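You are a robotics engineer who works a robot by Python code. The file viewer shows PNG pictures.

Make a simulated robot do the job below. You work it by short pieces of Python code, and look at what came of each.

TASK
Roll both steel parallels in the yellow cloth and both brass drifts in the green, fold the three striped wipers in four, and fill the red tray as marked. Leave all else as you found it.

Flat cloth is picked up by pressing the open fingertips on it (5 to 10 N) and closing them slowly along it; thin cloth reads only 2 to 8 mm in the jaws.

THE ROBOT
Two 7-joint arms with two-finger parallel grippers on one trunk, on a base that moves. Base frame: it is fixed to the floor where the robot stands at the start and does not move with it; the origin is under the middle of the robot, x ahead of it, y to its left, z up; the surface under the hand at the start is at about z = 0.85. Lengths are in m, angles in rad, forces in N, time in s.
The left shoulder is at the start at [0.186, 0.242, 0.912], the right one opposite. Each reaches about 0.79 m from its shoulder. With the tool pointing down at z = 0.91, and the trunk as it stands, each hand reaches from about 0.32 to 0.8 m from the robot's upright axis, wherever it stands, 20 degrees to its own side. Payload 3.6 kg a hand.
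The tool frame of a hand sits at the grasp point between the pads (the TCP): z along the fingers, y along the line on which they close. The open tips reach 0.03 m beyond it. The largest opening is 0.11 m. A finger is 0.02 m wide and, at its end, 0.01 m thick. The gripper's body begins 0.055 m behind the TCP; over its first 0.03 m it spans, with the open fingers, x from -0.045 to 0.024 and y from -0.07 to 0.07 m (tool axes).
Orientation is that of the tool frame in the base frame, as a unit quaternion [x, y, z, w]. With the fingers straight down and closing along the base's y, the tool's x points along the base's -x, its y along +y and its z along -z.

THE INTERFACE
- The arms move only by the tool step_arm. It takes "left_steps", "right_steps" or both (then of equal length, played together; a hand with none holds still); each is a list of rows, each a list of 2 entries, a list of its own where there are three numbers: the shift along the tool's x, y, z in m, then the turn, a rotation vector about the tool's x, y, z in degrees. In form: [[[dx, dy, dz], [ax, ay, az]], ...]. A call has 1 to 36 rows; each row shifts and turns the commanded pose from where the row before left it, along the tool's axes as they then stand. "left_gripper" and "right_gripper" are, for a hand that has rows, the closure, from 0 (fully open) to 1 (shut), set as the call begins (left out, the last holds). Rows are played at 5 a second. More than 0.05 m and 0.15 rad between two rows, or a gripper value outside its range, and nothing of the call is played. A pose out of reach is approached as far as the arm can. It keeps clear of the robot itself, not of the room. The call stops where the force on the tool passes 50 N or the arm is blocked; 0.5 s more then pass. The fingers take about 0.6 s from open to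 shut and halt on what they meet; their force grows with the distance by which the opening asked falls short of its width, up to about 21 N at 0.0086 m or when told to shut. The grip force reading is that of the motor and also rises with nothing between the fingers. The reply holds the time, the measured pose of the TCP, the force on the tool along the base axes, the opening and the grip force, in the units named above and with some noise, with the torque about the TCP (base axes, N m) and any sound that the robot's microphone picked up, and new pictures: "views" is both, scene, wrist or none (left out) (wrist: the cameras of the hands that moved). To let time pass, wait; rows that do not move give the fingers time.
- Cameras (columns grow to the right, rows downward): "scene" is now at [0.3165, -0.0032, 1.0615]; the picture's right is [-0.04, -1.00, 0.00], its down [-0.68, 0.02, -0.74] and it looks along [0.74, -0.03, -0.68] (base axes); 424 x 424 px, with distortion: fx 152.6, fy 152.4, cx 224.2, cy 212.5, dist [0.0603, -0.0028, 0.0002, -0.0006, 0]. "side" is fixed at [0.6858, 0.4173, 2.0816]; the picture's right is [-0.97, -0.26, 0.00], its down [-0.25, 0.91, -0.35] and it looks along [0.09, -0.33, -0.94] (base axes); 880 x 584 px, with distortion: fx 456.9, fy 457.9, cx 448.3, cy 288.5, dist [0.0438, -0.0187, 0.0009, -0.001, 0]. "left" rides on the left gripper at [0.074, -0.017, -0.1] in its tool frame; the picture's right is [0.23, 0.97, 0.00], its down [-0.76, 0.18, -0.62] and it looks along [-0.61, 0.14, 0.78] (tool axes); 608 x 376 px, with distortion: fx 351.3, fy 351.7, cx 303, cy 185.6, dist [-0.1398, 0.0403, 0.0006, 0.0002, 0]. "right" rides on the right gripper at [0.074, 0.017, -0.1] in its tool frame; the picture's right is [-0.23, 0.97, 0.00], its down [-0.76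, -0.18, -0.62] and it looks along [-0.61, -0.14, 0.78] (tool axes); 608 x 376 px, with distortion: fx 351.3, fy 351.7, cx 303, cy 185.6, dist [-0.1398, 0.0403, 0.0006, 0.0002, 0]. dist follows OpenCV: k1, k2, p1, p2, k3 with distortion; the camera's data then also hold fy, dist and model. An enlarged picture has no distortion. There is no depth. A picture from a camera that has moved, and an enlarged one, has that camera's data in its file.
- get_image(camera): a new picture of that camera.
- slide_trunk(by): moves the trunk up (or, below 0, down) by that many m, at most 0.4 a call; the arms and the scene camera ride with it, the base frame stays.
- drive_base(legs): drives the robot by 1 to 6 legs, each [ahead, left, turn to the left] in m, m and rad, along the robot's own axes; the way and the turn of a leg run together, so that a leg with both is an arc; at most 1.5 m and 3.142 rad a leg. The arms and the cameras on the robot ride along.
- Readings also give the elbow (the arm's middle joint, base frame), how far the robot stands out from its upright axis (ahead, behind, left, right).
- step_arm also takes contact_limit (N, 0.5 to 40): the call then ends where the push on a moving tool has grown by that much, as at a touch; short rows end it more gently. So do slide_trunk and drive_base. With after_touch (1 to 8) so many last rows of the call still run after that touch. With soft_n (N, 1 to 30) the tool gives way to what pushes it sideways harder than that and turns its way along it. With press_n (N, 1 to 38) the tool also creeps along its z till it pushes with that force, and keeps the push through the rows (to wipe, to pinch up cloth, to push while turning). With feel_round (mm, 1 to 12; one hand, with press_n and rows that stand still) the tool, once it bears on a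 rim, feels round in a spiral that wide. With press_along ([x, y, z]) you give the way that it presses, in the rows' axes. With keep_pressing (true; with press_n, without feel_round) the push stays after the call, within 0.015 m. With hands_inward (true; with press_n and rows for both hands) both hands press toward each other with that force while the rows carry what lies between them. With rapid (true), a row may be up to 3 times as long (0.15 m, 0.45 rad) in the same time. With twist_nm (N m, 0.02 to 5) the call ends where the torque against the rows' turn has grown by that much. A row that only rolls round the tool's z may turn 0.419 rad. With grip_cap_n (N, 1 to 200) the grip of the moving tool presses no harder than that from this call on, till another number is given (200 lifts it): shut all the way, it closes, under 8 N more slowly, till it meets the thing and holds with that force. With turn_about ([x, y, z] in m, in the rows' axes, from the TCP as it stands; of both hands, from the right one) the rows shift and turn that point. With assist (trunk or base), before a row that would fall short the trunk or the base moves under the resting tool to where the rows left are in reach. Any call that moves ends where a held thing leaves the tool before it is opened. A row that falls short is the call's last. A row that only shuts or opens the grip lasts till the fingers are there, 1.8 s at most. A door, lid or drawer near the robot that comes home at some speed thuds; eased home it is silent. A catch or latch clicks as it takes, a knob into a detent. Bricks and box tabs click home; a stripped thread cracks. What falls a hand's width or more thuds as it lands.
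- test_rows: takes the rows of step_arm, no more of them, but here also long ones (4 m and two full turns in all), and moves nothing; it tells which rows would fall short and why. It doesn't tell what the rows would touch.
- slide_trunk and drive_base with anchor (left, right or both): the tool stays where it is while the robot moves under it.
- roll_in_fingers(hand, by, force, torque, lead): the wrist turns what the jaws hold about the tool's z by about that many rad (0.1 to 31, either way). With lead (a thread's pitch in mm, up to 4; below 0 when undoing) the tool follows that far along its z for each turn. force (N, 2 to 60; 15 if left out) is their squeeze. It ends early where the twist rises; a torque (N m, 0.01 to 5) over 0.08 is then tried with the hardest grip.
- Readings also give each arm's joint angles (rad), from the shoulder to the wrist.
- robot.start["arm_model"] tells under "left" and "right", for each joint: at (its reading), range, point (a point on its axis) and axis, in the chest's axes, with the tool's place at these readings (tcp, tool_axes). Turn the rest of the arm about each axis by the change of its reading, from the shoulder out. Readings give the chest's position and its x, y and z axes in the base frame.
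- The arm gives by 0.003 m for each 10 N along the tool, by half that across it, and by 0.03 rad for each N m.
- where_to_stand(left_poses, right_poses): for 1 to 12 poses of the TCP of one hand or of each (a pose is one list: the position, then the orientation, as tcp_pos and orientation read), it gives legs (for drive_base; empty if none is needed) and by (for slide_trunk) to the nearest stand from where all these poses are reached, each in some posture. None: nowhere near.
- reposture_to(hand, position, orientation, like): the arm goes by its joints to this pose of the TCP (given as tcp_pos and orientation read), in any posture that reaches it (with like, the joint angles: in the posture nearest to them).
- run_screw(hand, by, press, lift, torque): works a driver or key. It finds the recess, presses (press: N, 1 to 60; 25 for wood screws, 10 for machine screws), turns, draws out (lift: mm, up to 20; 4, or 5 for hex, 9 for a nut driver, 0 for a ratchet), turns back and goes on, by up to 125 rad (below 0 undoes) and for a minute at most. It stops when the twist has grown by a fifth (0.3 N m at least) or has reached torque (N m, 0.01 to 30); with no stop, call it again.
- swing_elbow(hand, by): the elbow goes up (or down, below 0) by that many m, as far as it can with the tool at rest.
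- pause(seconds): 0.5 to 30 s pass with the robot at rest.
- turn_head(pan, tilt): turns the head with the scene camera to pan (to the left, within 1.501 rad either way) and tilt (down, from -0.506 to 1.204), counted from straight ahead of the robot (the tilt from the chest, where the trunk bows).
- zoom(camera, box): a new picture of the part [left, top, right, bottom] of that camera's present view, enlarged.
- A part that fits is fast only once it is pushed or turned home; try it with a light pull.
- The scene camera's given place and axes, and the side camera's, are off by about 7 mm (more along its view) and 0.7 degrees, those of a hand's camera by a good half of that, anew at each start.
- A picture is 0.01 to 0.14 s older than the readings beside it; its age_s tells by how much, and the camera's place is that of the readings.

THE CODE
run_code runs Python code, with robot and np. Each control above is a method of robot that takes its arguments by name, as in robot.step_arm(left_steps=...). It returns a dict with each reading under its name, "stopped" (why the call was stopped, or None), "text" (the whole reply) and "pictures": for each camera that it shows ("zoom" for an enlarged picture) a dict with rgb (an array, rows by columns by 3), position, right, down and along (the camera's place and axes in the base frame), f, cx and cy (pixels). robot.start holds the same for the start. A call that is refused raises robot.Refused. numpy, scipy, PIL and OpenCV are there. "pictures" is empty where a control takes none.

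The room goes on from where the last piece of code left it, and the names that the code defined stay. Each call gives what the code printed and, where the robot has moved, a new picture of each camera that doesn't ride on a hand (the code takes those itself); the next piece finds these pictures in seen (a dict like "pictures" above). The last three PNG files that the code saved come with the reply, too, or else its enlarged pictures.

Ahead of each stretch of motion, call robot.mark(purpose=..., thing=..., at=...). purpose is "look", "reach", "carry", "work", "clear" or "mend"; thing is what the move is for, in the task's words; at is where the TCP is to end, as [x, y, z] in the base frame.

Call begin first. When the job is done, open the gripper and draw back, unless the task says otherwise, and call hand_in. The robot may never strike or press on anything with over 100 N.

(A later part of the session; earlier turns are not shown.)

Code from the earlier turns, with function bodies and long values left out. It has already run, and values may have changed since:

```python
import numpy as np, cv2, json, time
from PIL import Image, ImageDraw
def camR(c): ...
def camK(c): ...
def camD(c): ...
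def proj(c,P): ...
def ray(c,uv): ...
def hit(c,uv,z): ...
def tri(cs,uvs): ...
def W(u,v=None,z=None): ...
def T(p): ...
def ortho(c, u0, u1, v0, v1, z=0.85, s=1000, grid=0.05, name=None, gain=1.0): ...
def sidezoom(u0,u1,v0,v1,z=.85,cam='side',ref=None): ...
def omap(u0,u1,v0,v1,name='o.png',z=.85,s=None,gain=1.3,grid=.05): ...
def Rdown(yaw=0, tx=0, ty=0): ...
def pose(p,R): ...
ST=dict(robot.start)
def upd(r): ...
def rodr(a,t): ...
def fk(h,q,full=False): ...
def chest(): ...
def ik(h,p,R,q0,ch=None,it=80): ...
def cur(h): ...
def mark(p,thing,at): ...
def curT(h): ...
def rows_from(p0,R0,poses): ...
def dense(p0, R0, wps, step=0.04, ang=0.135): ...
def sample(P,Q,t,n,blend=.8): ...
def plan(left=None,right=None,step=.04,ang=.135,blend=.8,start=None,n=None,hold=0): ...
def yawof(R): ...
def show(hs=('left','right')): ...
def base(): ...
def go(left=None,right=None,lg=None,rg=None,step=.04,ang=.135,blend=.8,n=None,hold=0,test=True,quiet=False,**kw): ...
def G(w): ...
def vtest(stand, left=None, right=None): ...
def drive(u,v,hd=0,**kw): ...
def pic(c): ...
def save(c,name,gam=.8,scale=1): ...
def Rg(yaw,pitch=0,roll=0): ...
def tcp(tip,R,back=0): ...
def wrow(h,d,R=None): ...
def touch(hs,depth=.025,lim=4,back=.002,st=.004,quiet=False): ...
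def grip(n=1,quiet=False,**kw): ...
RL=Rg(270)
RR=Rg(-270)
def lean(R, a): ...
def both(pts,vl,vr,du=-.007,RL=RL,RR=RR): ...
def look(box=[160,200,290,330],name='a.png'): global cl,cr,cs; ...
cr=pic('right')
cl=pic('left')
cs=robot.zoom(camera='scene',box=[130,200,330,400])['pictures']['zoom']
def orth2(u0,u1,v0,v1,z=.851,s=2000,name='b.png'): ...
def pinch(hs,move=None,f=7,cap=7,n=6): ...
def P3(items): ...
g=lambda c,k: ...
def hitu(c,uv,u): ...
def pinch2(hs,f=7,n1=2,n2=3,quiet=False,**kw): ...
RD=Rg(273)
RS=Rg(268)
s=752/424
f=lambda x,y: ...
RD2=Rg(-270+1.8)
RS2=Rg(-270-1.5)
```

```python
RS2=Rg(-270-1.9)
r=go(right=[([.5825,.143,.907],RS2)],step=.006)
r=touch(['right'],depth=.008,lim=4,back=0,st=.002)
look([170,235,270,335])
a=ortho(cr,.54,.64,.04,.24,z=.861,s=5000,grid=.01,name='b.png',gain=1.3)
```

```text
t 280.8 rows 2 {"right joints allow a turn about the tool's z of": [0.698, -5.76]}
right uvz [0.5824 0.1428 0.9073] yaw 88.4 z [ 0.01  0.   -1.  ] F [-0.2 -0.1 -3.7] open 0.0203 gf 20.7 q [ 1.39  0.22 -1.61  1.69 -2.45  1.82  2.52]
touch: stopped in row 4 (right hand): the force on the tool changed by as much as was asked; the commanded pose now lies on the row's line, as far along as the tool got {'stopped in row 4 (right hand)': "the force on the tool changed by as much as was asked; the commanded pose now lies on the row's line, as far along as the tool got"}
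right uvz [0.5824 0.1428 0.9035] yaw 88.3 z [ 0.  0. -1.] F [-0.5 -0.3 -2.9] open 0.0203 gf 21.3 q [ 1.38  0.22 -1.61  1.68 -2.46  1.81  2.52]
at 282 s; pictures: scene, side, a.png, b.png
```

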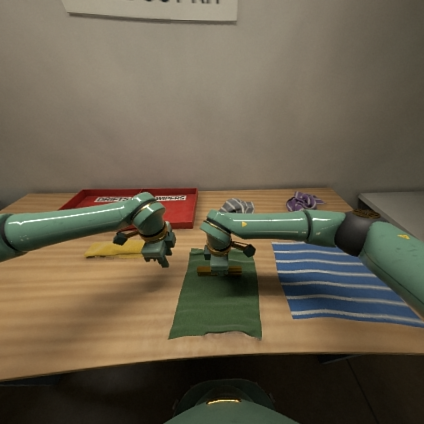

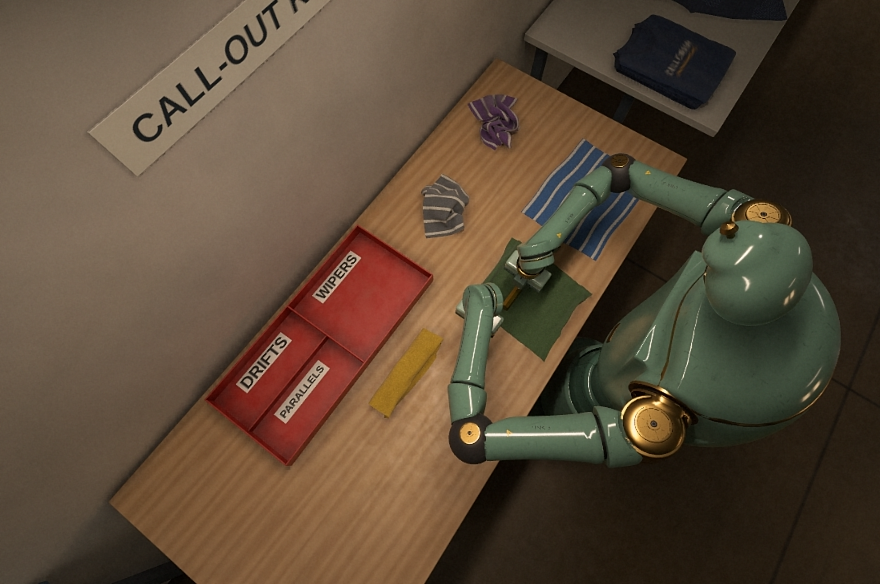

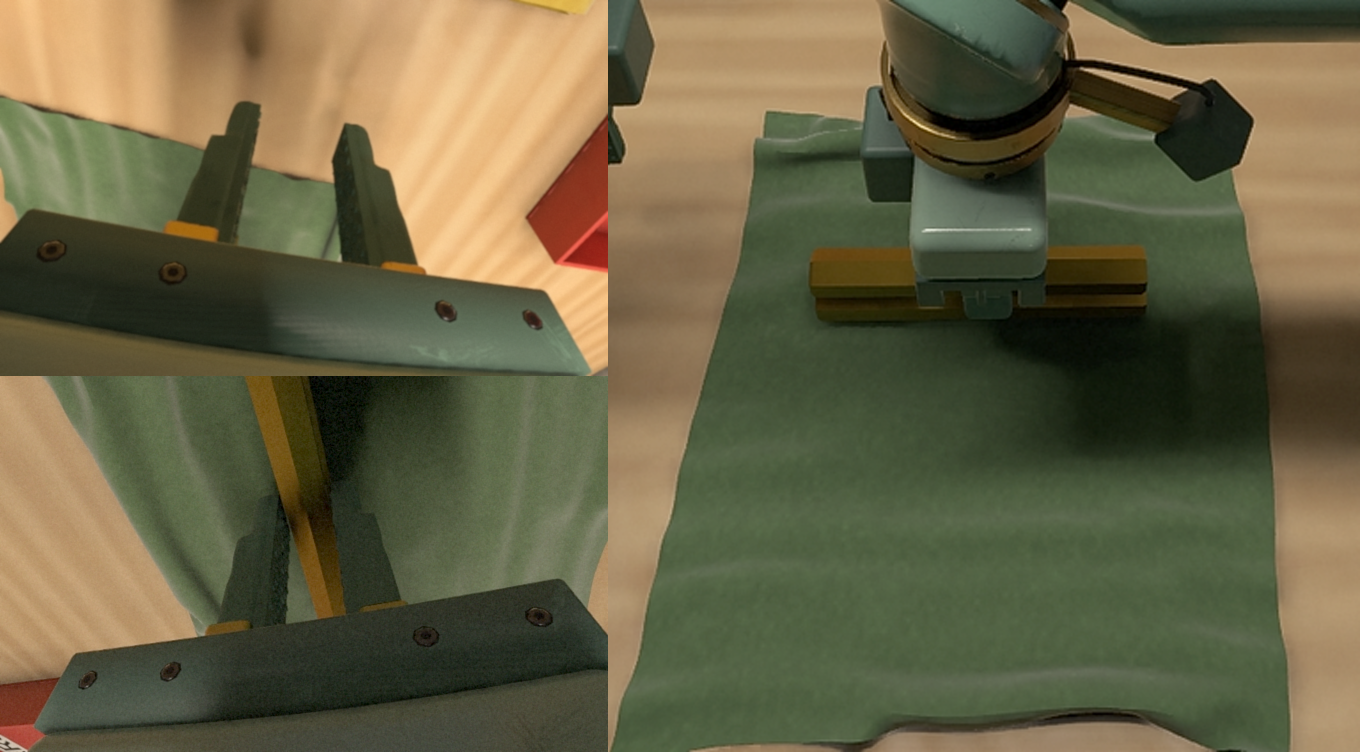

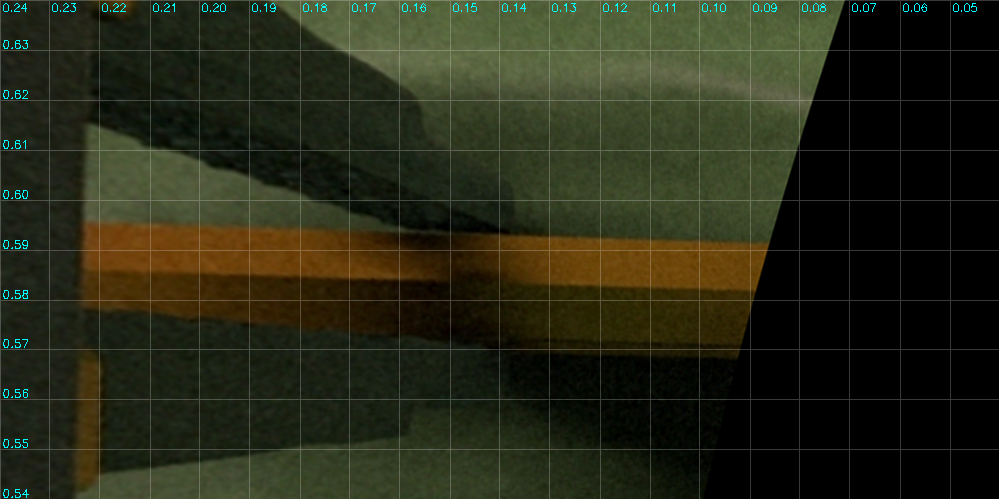

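```python
mark('clear','brass drift',[.5815,.143,.935])
r=go(right=[([.5816,.1428,.9025],curT('right')[1])],quiet=True)
show(['right'])
grip(1,right=G(.032),quiet=True)
mark('reach','green cloth',[.677,.251,.8815])
r=go(right=[([.5816,.143,.93],RS2,.012),([.60,.11,.95],RR),([.66,.04,.925],RR),([.669,.031,.90],RR,.02)],left=[([.67,.27,.925],RL),([.677,.251,.90],RL)],lg=G(.028),rg=G(.031),step=.035,blend=.5)
look([160,225,280,345])
a=ortho(cl,.63,.73,.20,.30,z=.852,s=4000,grid=.01,name='x.png');b=ortho(cr,.63,.73,-.01,.09,z=.852,s=4000,grid=.01,name='x.png',gain=1.3)
Image.fromarray(np.hstack([a,b])).save('b.png')
import os;os.remove('x.png')
```

```text
right uvz [0.5818 0.1429 0.9037] yaw 88.3 z [ 0.  0. -1.] F [-0.1 -0.1 -1.9] open 0.0203 gf 21.0 q [ 1.38  0.22 -1.61  1.69 -2.46  1.81  2.52]
t 285.2 rows 8 {"left joints allow a turn about the tool's z of": [5.236, -1.222], "right joints allow a turn about the tool's z of": [1.047, -5.236]}
left uvz [0.6767 0.2504 0.9003] yaw -90.3 z [ 0.  0. -1.] F [ 0.4 -0.3  0. ] open 0.0283 gf 0.0 q [ 1.42  0.44 -1.59  1.5  -2.33  1.71  2.13]
right uvz [0.6688 0.0297 0.9004] yaw 89.5 z [-0.  0. -1.] F [-0.2 -0.2  0. ] open 0.0323 gf 0.1 q [ 1.41  0.45 -1.58  1.54 -2.34  1.71  2.16]
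at 285 s; pictures: scene, side, a.png, b.png
```

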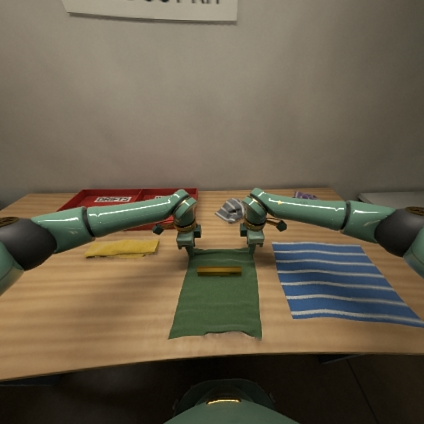

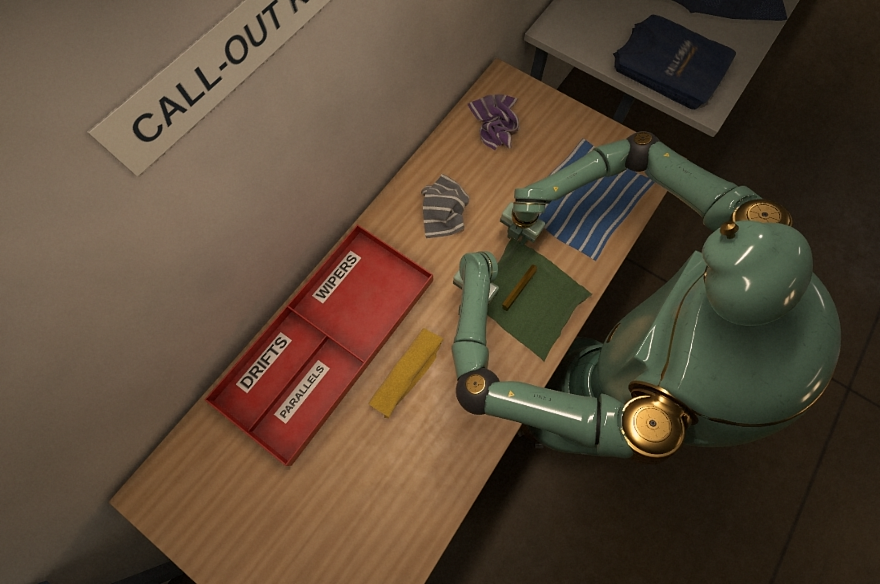

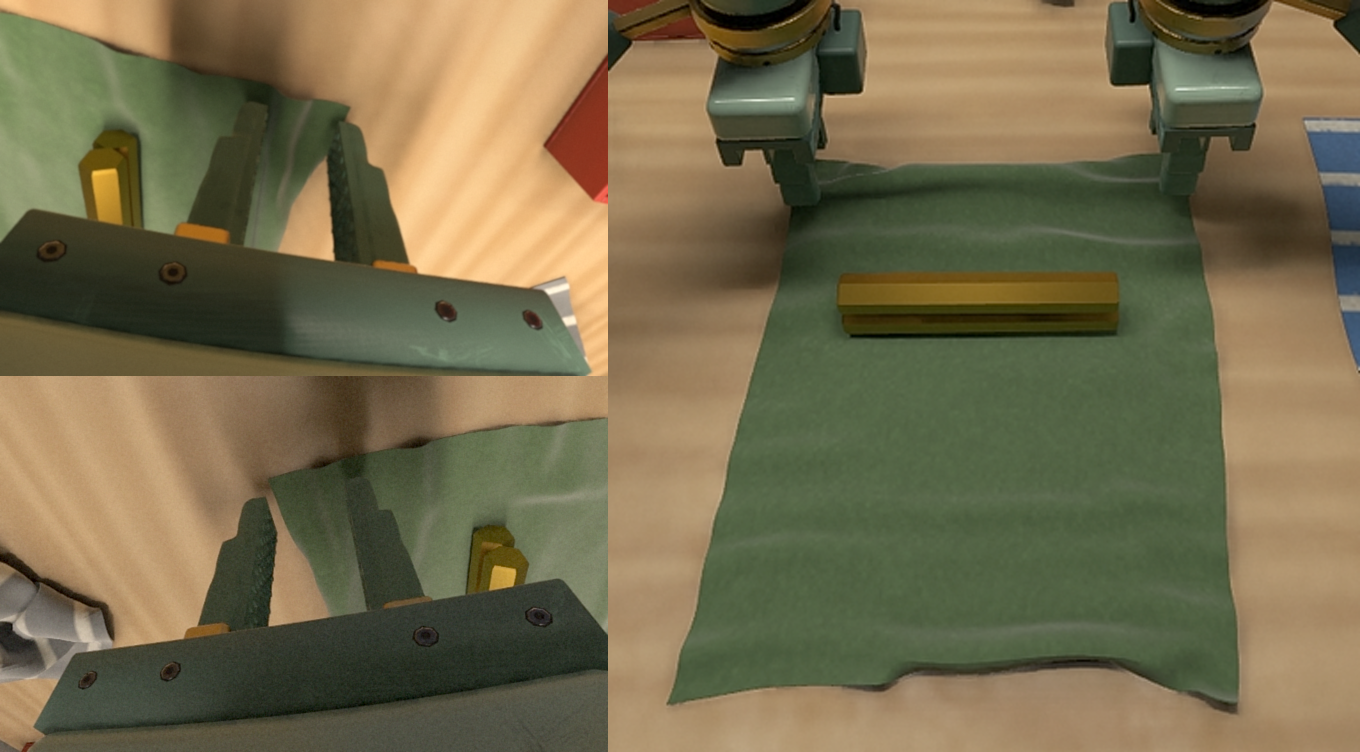

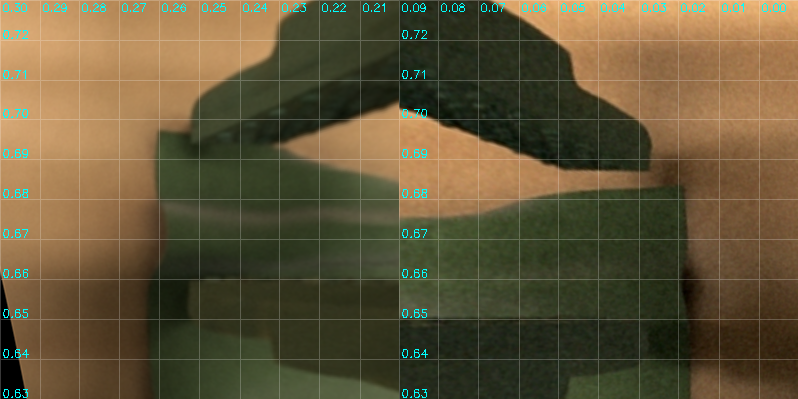

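```python
r=go(left=[([.677,.249,.8785],RL)],right=[([.663,.031,.8785],RR)],step=.008)
t0=ST['t'];r=grip(1,left=1,right=1,grip_cap_n=20);print(ST['t']-t0)
look([160,225,280,345])
```

```text
t 286.7 rows 3 {"left joints allow a turn about the tool's z of": [5.236, -1.047], "right joints allow a turn about the tool's z of": [1.047, -5.411]}
left uvz [0.6772 0.2492 0.8809] yaw -89.7 z [ 0.   -0.01 -1.  ] F [-0.5  0.8  6.8] open 0.0281 gf 0.0 q [ 1.38  0.43 -1.59  1.46 -2.34  1.67  2.13]
right uvz [0.6628 0.0314 0.8803] yaw 90.2 z [ 0. -0. -1.] F [ 0.1 -0.5  3.6] open 0.0311 gf 0.0 q [ 1.38  0.44 -1.6   1.53 -2.37  1.68  2.18]
left uvz [0.6772 0.2489 0.8809] yaw -89.7 z [-0.   -0.01 -1.  ] F [-0.  -1.2  6. ] open 0.0073 gf 18.7 q [ 1.38  0.43 -1.59  1.46 -2.34  1.67  2.13]
right uvz [0.6626 0.0313 0.8802] yaw 90.1 z [-0. -0. -1.] F [-1.  -0.2  3.1] open 0.0024 gf 2.9 q [ 1.37  0.44 -1.6   1.53 -2.36  1.68  2.18]
5.199999999999989
at 292 s; pictures: scene, side, a.png
```

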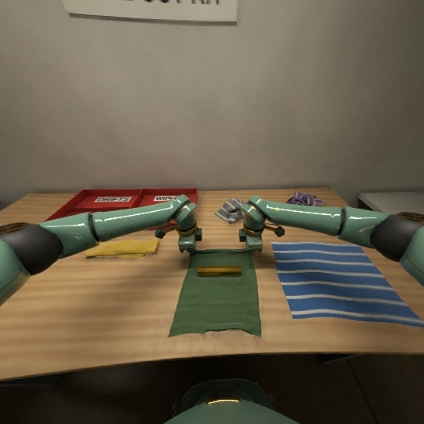

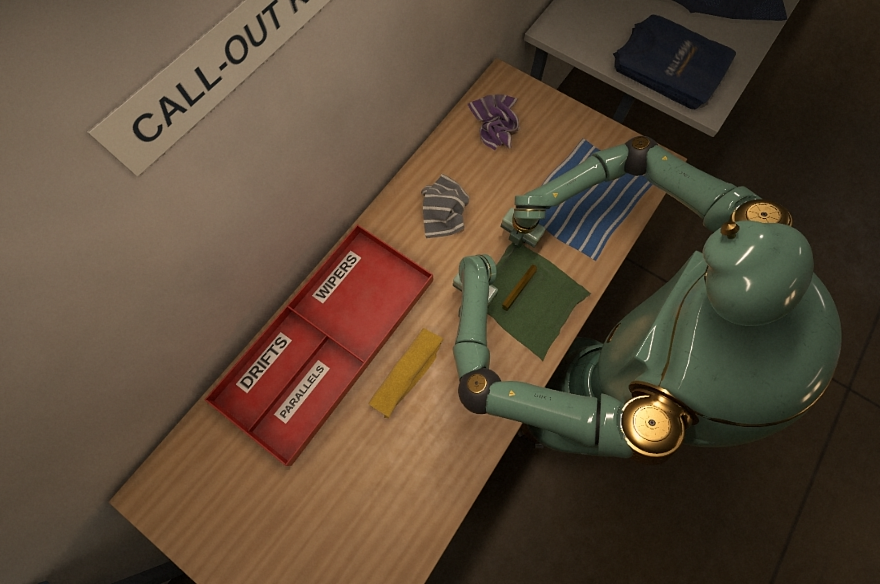

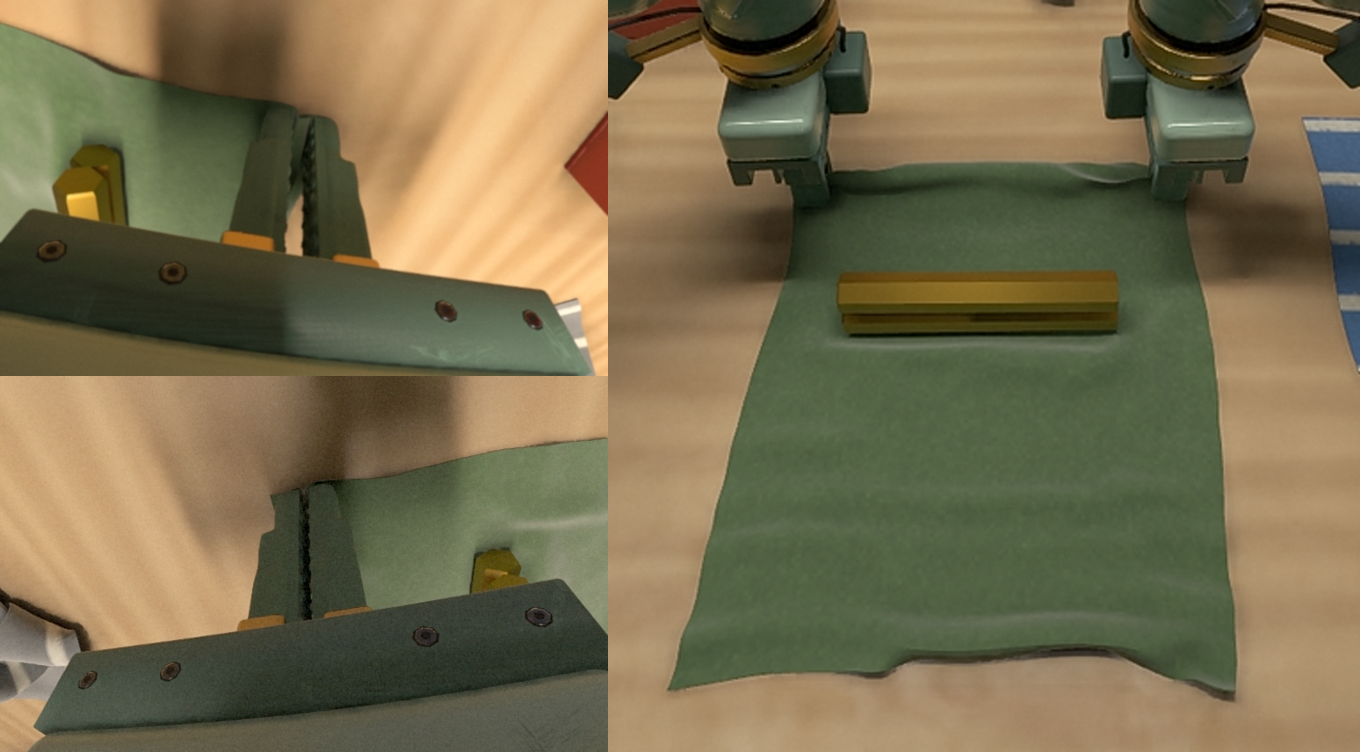

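```python
def arc(pts,vl,vr,ul=.5935,ur=.5787,RL=RL,RR=RR):
    L=[];Rr=[]
    for i,q in enumerate(pts):
        du,z=q[:2];s=tuple(q[2:]);a=vl[i] if np.ndim(vl) else vl;b=vr[i] if np.ndim(vr) else vr
        L.append(([ul+du,a,.881+z],RL)+s);Rr.append(([ur+du,b,.881+z],RR)+s)
    return dict(left=L,right=Rr)
mark('work','green cloth',[.5715,.252,.904])
A=arc([(.081,.012,.008),(.073,.025),(.05,.05),(.02,.068),(-.01,.062),(-.026,.04),(-.022,.025,.008)],[.249,.249,.25,.251,.252,.252,.252],[.031,.031,.032,.033,.034,.034,.034])
r=go(**A,step=.016,grip_cap_n=200)
look([160,225,280,345])
```

```text
t 295.1 rows 13 {"left joints allow a turn about the tool's z of": [5.76, -0.873], "right joints allow a turn about the tool's z of": [0.873, -5.934]}
left uvz [0.5717 0.2521 0.9035] yaw -90.2 z [ 0. -0. -1.] F [ 1.  -0.7  0.6] open 0.0023 gf 8.3 q [ 1.37  0.59 -1.61  1.96 -2.45  1.77  2.42]
right uvz [0.5564 0.0336 0.9041] yaw 90.1 z [ 0. -0. -1.] F [-0.1 -0.   0. ] open 0.0023 gf 2.9 q [ 1.36  0.57 -1.62  2.01 -2.48  1.8   2.47]
at 295 s; pictures: scene, side, a.png
```

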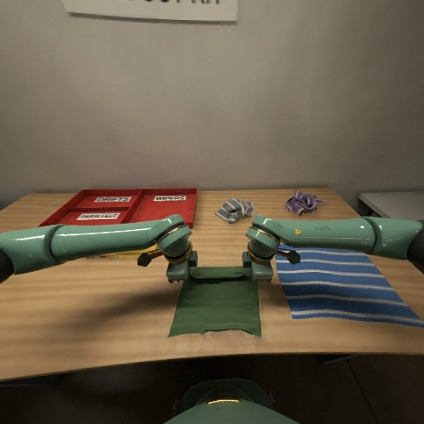

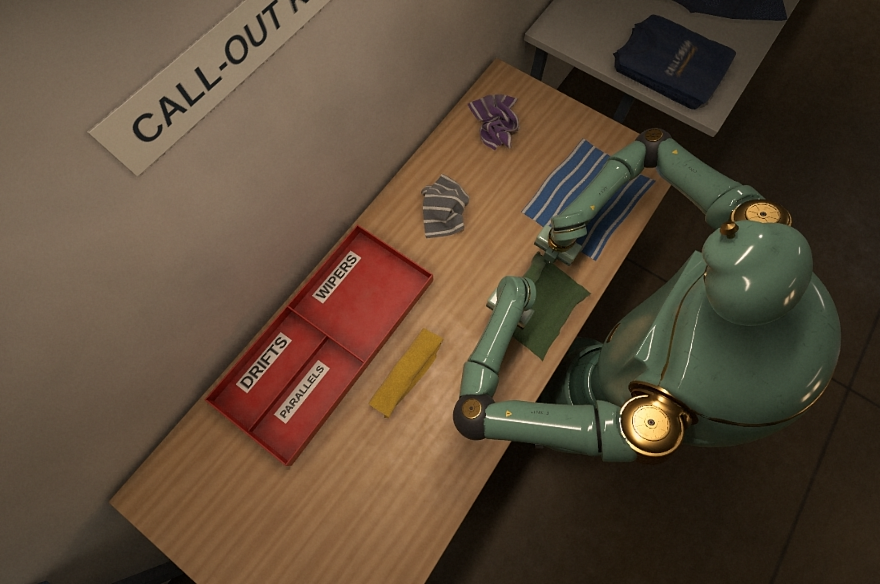

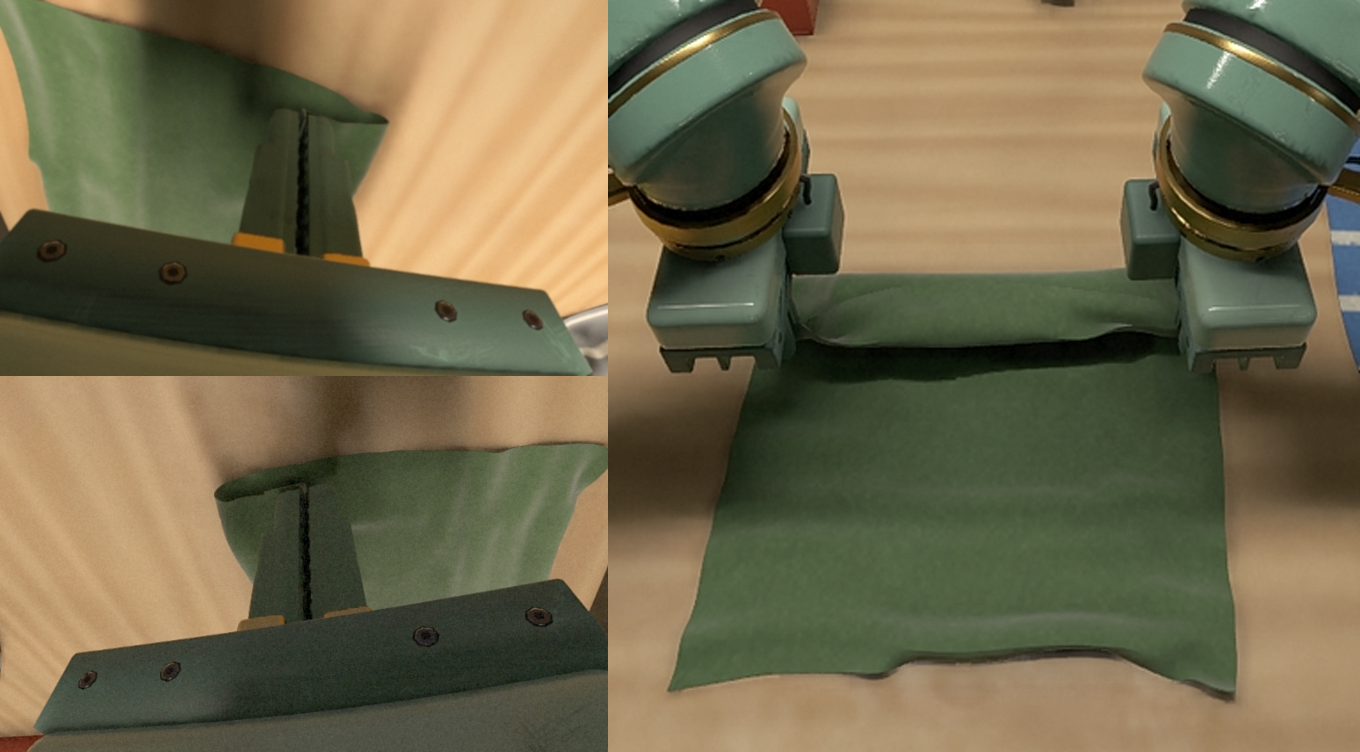

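```python
mark('work','green cloth',[.576,.252,.893])
r=go(**arc([(-.0175,.011)],.252,.034),step=.007)
mark('clear','green cloth',[.57,.255,.93])
grip(1,left=G(.016),right=G(.016),quiet=True)
s=752/424;f=lambda x,y:[(x-608)/s,y/s]
print('tail corners (scene)',T(hit(cs,[f(668,691),f(1235,698),f(1210,688)],.852)))
mark('reach','green cloth',[.447,.270,.90])
r=go(left=[([.575,.254,.915],RL,.015),([.55,.26,.93],RL),([.46,.268,.92],RL),([.447,.270,.90],RL,.02)],right=[([.56,.032,.915],RR,.015),([.535,.035,.93],RR),([.445,.05,.92],RR),([.433,.052,.90],RR,.02)],step=.035,lg=G(.02),rg=G(.02))
grip(1,left=G(.028),right=G(.028),quiet=True)
look([150,235,290,375])
a=ortho(cl,.39,.49,.22,.32,z=.852,s=4000,grid=.01,name='b.png');b=ortho(cr,.39,.49,.0,.10,z=.852,s=4000,grid=.01,name='b.png',gain=1.3)
Image.fromarray(np.hstack([a,b])).save('b.png')
```

```text
t 296.0 rows 2 {"left joints allow a turn about the tool's z of": [5.76, -0.873], "right joints allow a turn about the tool's z of": [0.873, -5.934]}
left uvz [0.5759 0.2515 0.8923] yaw -89.6 z [ 0.    0.01 -1.  ] F [ 1.  -1.5  1.7] open 0.0023 gf 8.0 q [ 1.35  0.57 -1.62  1.93 -2.47  1.76  2.42]
right uvz [0.5615 0.0344 0.8927] yaw 90.1 z [ 0.  0. -1.] F [-0.1  0.8  0.6] open 0.0023 gf 2.9 q [ 1.34  0.56 -1.62  1.97 -2.49  1.77  2.46]
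tail corners (scene) [[0.4179 0.2801 0.852 ]
 [0.4068 0.0352 0.852 ]
 [0.4107 0.0453 0.852 ]]
t 303.0 rows 7 {"left joints allow a turn about the tool's z of": [6.283, -0.524], "right joints allow a turn about the tool's z of": [0.349, -6.283]}
left uvz [0.4467 0.27   0.9011] yaw -90.1 z [ 0.   -0.01 -1.  ] F [ 0.4 -0.2 -0.2] open 0.0203 gf 0.1 q [ 1.3   0.7  -1.73  2.4  -2.66  1.84  2.73]
right uvz [0.4329 0.0518 0.9003] yaw 90.1 z [-0.  0. -1.] F [-0.3 -0.3 -0.2] open 0.0203 gf 0.1 q [ 1.29  0.51 -1.73  2.36 -2.69  1.92  2.83]
at 304 s; pictures: scene, side, a.png, b.png
```

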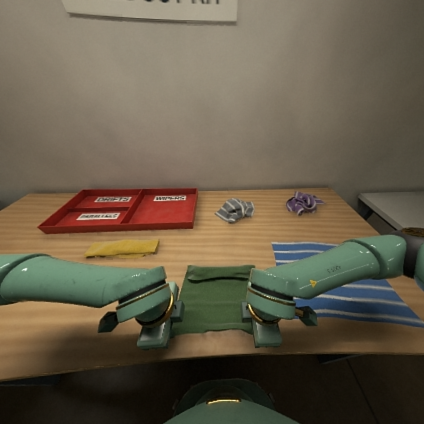

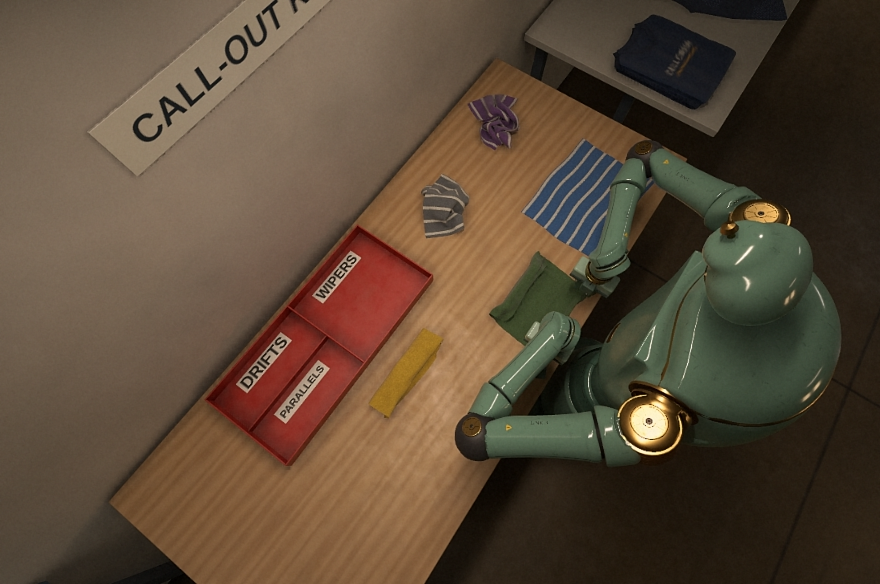

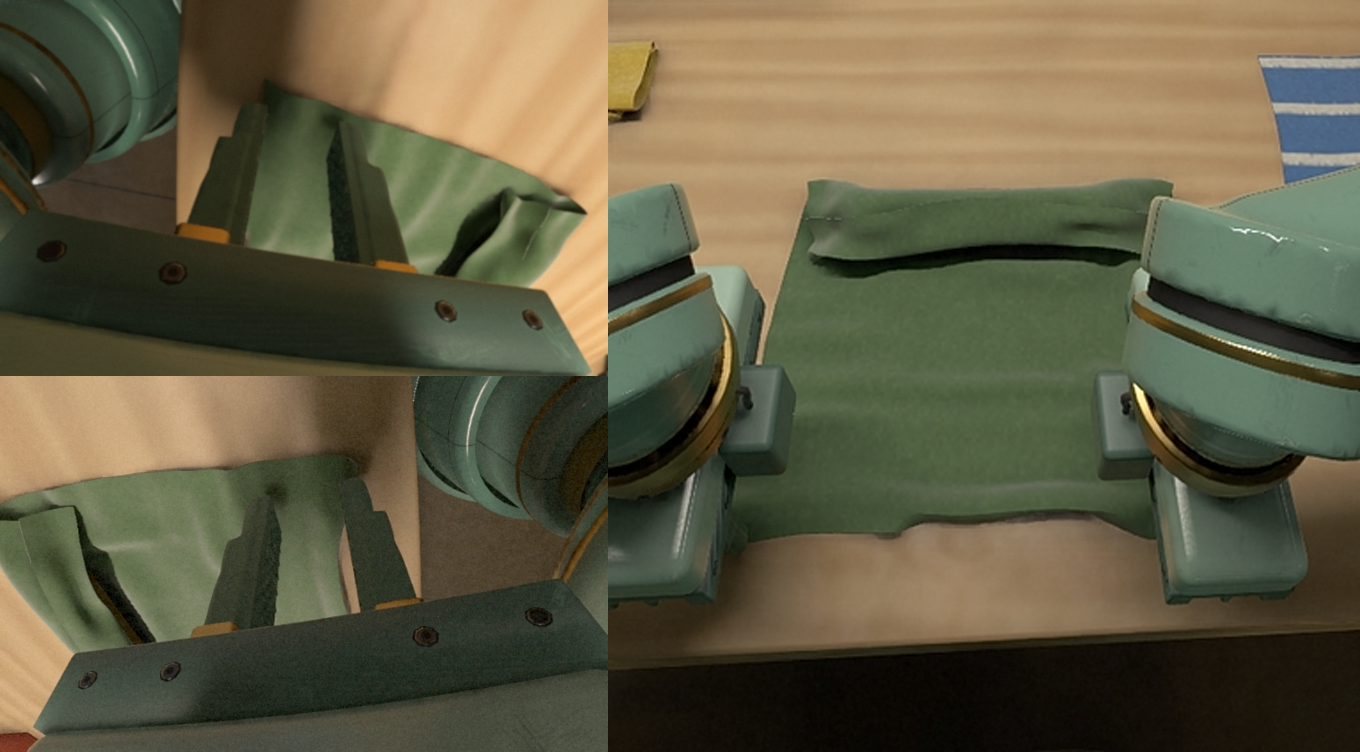

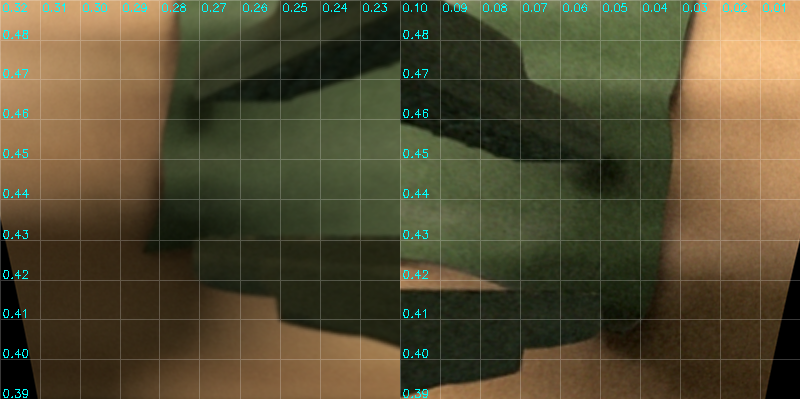

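```python
z1=robot.zoom(camera='right',box=[0,110,200,280])['pictures']['zoom']
z2=robot.zoom(camera='left',box=[410,160,608,300])['pictures']['zoom']
z3=robot.zoom(camera='scene',box=[180,250,262,300])['pictures']['zoom']
z4=sidezoom(.53,.65,.0,.29,.87)
Image.fromarray(np.hstack([g(z2,.75),g(z1,.6)])).save('a.png')
save(z3,'b.png',.6,2);save(z4,'c.png',.6,1)
```

```text
at 304 s; pictures: a.png, b.png, c.png
```

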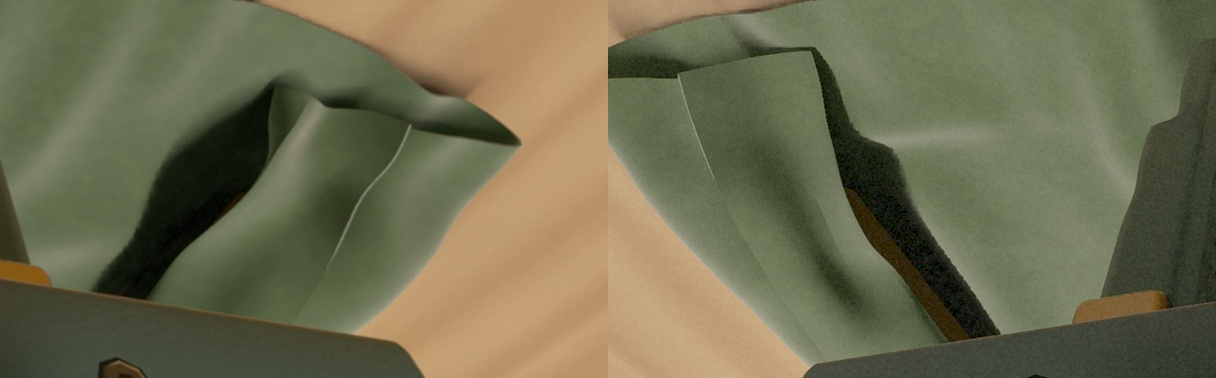

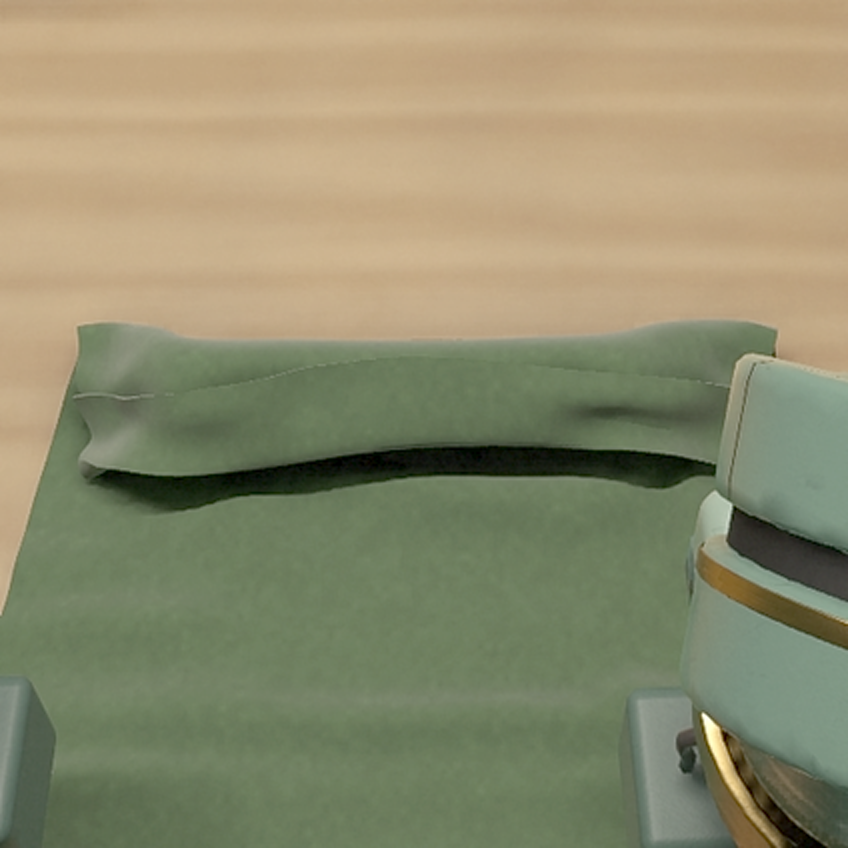

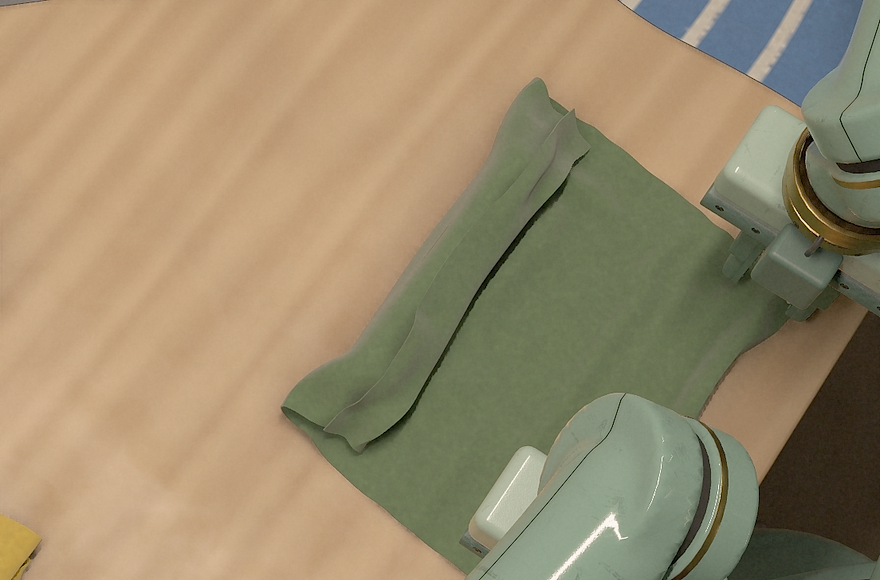

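```python
for z in(.853,.86,.875):print(z,T(hit(z1,[[245,190],[357,338]],z)).round(4).tolist(),T(hit(z2,[[243,195]],z)).round(4).tolist())
print('flap fold mid / hem edge mid / far side (scene)')
for z in(.85,.87,.888):print(z,T(hit(z3,np.array([[450,445],[450,358],[450,341],[450,476]])/2,z)).round(4).tolist())
for z in(.85,.87,.888):print('side',z,T(hit(z4,np.array([[480,285],[440,265],[420,240]]),z)).round(4).tolist())
```

```text
0.853 [[0.5644, 0.0711, 0.853], [0.5676, 0.1362, 0.853]] [[0.5838, 0.2167, 0.853]]
0.86 [[0.5573, 0.0666, 0.86], [0.5604, 0.1286, 0.86]] [[0.5765, 0.2228, 0.86]]
0.875 [[0.5423, 0.057, 0.875], [0.545, 0.1124, 0.875]] [[0.5609, 0.2359, 0.875]]
flap fold mid / hem edge mid / far side (scene)
0.85 [[0.5699, 0.129, 0.85], [0.6009, 0.128, 0.85], [0.6073, 0.1278, 0.85], [0.5594, 0.1294, 0.85]]
0.87 [[0.5606, 0.1293, 0.87], [0.5905, 0.1283, 0.87], [0.5966, 0.1281, 0.87], [0.5505, 0.1296, 0.87]]
0.888 [[0.5522, 0.1295, 0.888], [0.5811, 0.1286, 0.888], [0.587, 0.1284, 0.888], [0.5425, 0.1298, 0.888]]
side 0.85 [[0.5759, 0.1286, 0.85], [0.6, 0.1312, 0.85], [0.6168, 0.1251, 0.85]]
side 0.87 [[0.5747, 0.1366, 0.87], [0.5984, 0.1392, 0.87], [0.615, 0.1332, 0.87]]
side 0.888 [[0.5736, 0.1439, 0.888], [0.597, 0.1465, 0.888], [0.6133, 0.1405, 0.888]]
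at 304 s; pictures: none, as the robot has not moved
```

```python
r=go(left=[([.449,.267,.8795],RL)],right=[([.435,.047,.8785],RR)],step=.008)
t0=ST['t'];r=grip(1,left=1,right=1,grip_cap_n=200);print(ST['t']-t0)
look([150,235,290,375])
```

```text
t 304.9 rows 3 {"left joints allow a turn about the tool's z of": [6.283, -0.349], "right joints allow a turn about the tool's z of": [0.349, -6.283]}
left uvz [0.4491 0.2675 0.8809] yaw -90.2 z [-0.  0. -1.] F [0.6 0.7 5.5] open 0.0283 gf 0.0 q [ 1.26  0.68 -1.75  2.35 -2.69  1.82  2.72]
right uvz [0.4346 0.048  0.8825] yaw 89.5 z [-0. -0. -1.] F [-0.4  0.2 12.6] open 0.0283 gf 0.0 q [ 1.25  0.53 -1.76  2.33 -2.72  1.88  2.82]
left uvz [0.4487 0.267  0.8808] yaw -90.3 z [-0.  0. -1.] F [0.4 0.  3.7] open 0.0022 gf 10.1 q [ 1.26  0.68 -1.75  2.35 -2.69  1.82  2.72]
right uvz [0.4342 0.0475 0.8825] yaw 89.8 z [-0.  0. -1.] F [-2.2 -1.1 12.4] open 0.003 gf 4.6 q [ 1.25  0.53 -1.76  2.33 -2.72  1.88  2.82]
5.100000000000023
at 310 s; pictures: scene, side, a.png
```

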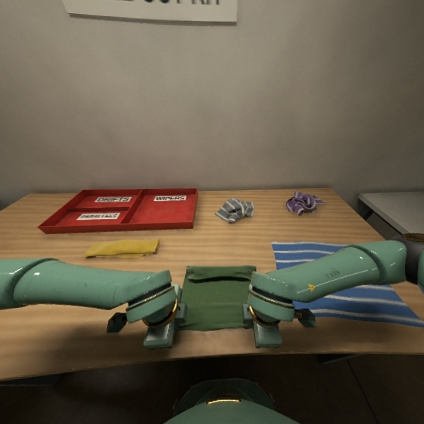

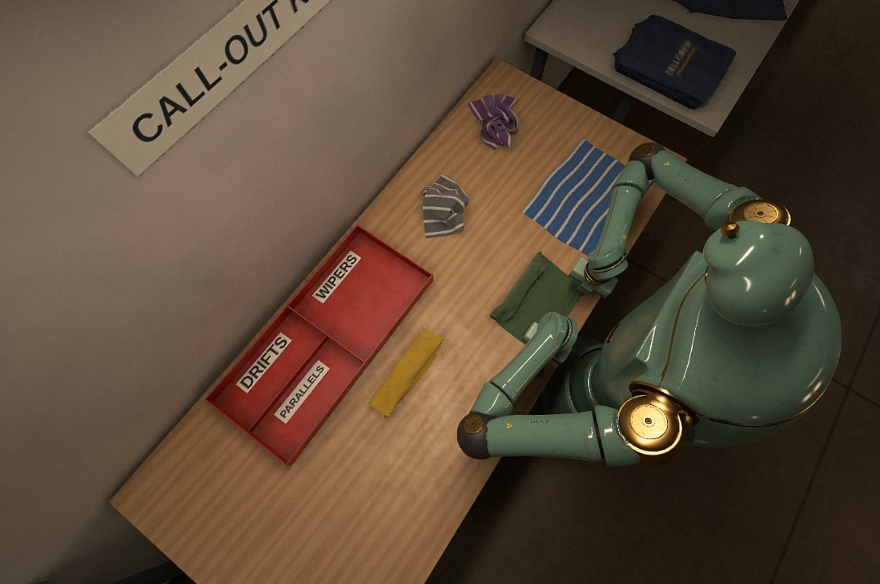

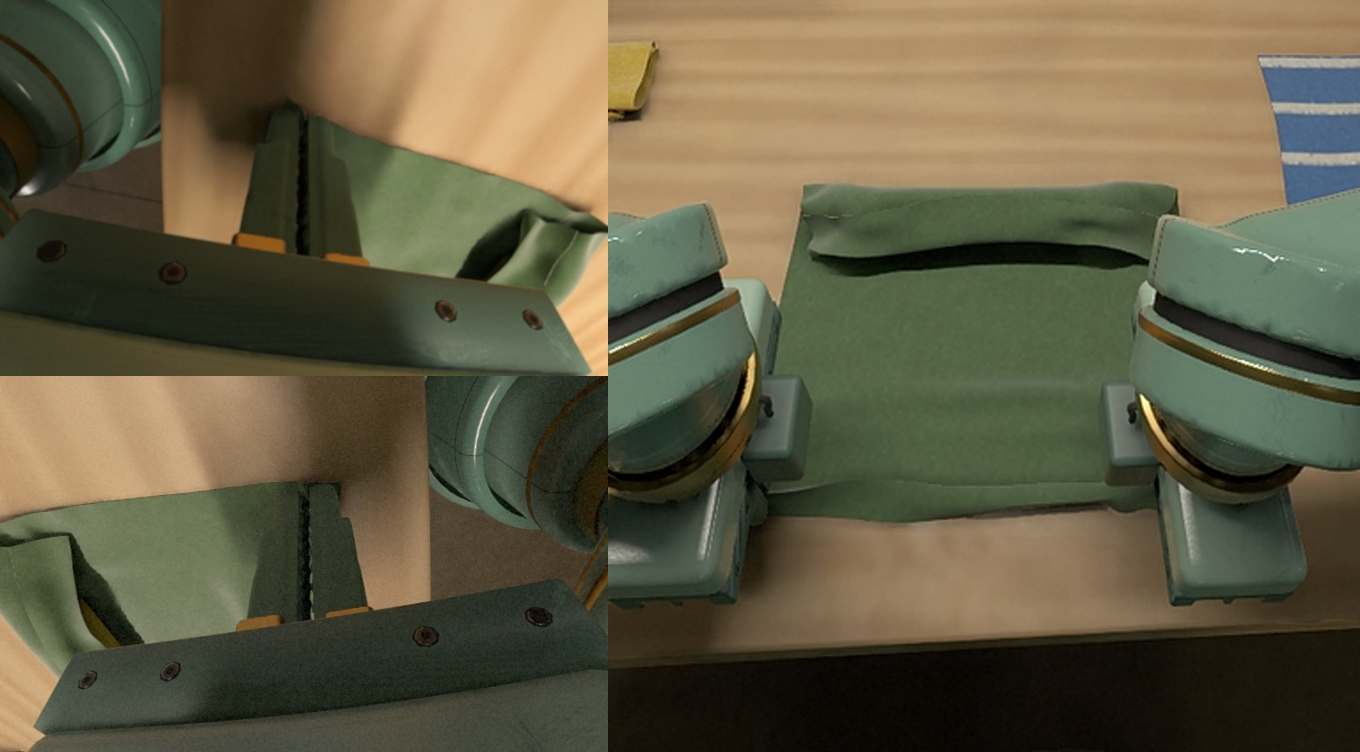

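```python
def cmd(h):
    p,R=cur(h);return p-np.array([0,0,ST[h+'_force'][2]*.0003]),R
def plan(left=None,right=None,step=.04,ang=.135,blend=.8,start=None,n=None,hold=0):
    D={}
    for h,w in(('left',left),('right',right)):
        if w is not None:
            p0,R0=(start or {}).get(h) or cmd(h);D[h]=(p0,R0,dense(p0,R0,w,step,ang))
    n=n or max(1,max(int(np.ceil(d[2][2][-1]-1e-6)) for d in D.values()))
    return {h:rows_from(d[0],d[1],sample(*d[2],n,blend))+[[[0,0,0],[0,0,0]]]*hold for h,d in D.items()}
mark('work','green cloth',[.665,.258,.889])
P=[(-.143,.014,.008),(-.127,.06),(-.077,.117),(-.015,.138),(.035,.120),(.068,.081),(.083,.04),(.074,.012,.012)]
A=arc(P,np.linspace(.267,.257,8),np.linspace(.047,.037,8),ul=.594,ur=.579)
r=go(**A,step=.024)
look([160,215,280,335])
```

```text
t 314.2 rows 19 {"left joints allow a turn about the tool's z of": [5.236, -1.047], "right joints allow a turn about the tool's z of": [1.047, -5.411]}
left uvz [0.669  0.2581 0.8926] yaw -89.8 z [ 0.    0.01 -1.  ] F [ 0.5 -0.5 -0.1] open 0.0022 gf 10.3 q [ 1.39  0.47 -1.58  1.54 -2.36  1.71  2.14]
right uvz [0.6534 0.0372 0.8939] yaw 89.9 z [ 0. -0. -1.] F [-0.3  0.8  0.1] open 0.0023 gf 3.3 q [ 1.38  0.45 -1.57  1.59 -2.39  1.73  2.2 ]
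at 314 s; pictures: scene, side, a.png
```

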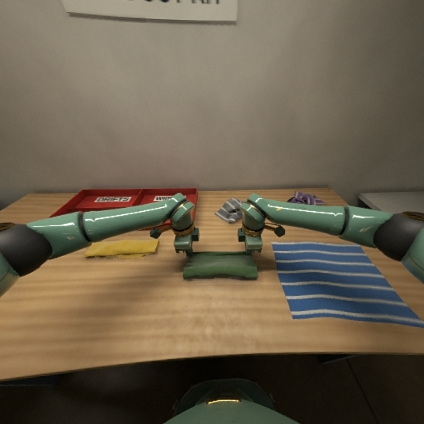

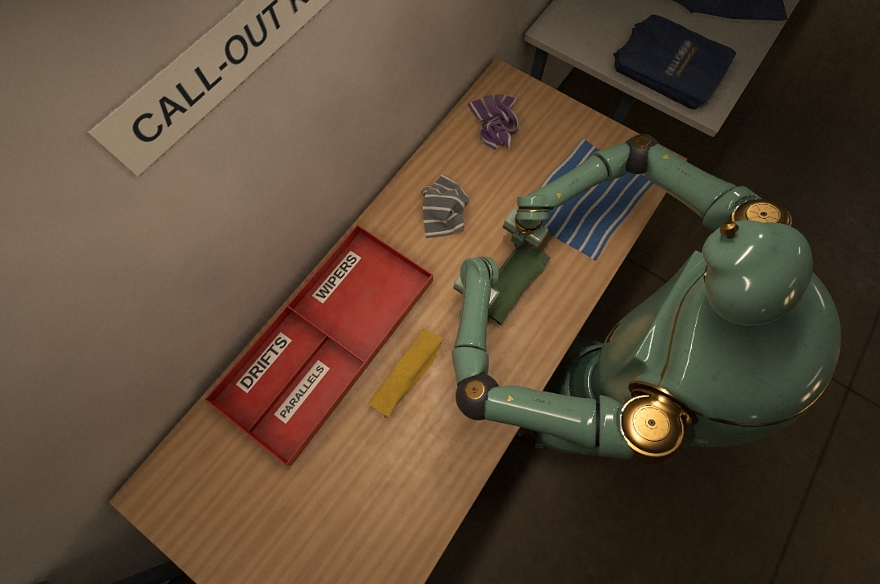

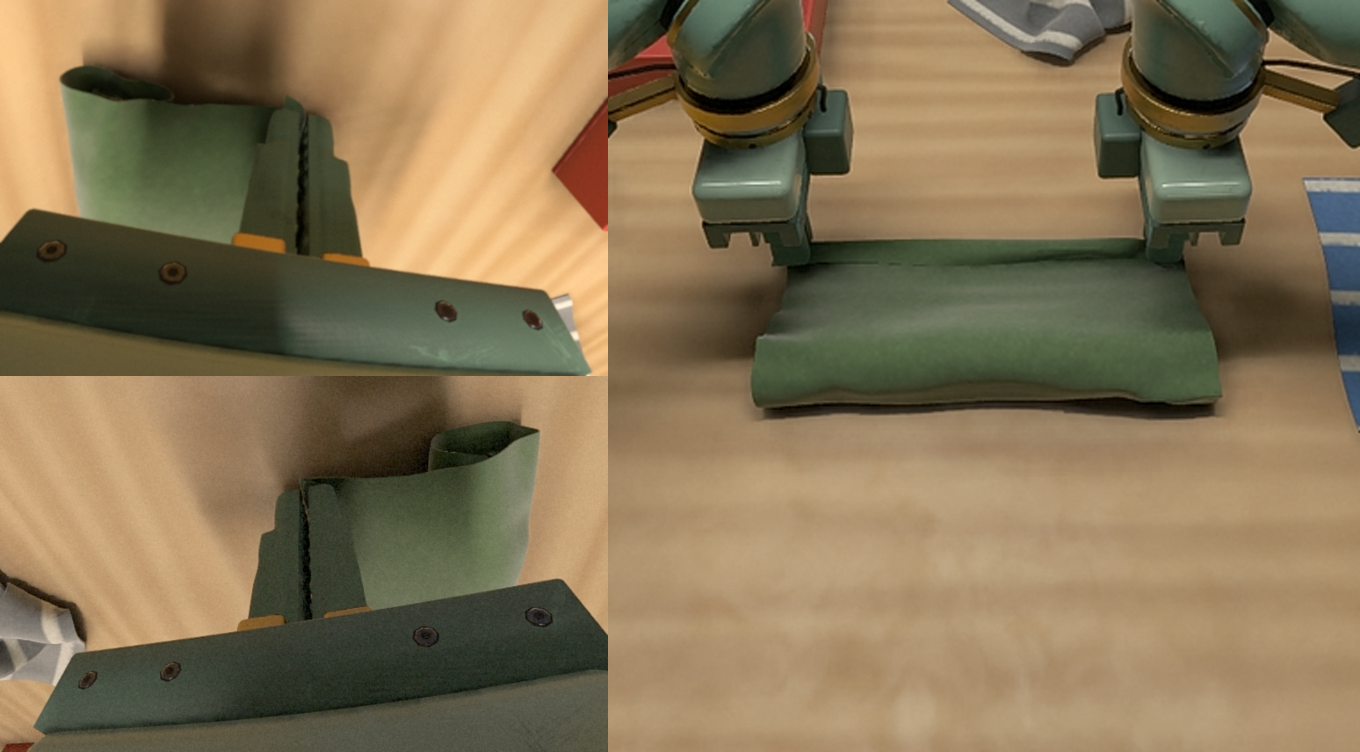

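```python
z1=robot.zoom(camera='right',box=[380,20,580,220])['pictures']['zoom']
z2=robot.zoom(camera='left',box=[30,40,230,230])['pictures']['zoom']
z3=robot.zoom(camera='scene',box=[178,235,264,295])['pictures']['zoom']
z4=sidezoom(.53,.68,.0,.29,.87)
Image.fromarray(np.hstack([g(z2,.6),g(z1,.55)])).save('a.png')
save(z3,'b.png',.6,2);save(z4,'c.png',.6,1)
```

```text
at 314 s; pictures: a.png, b.png, c.png
```

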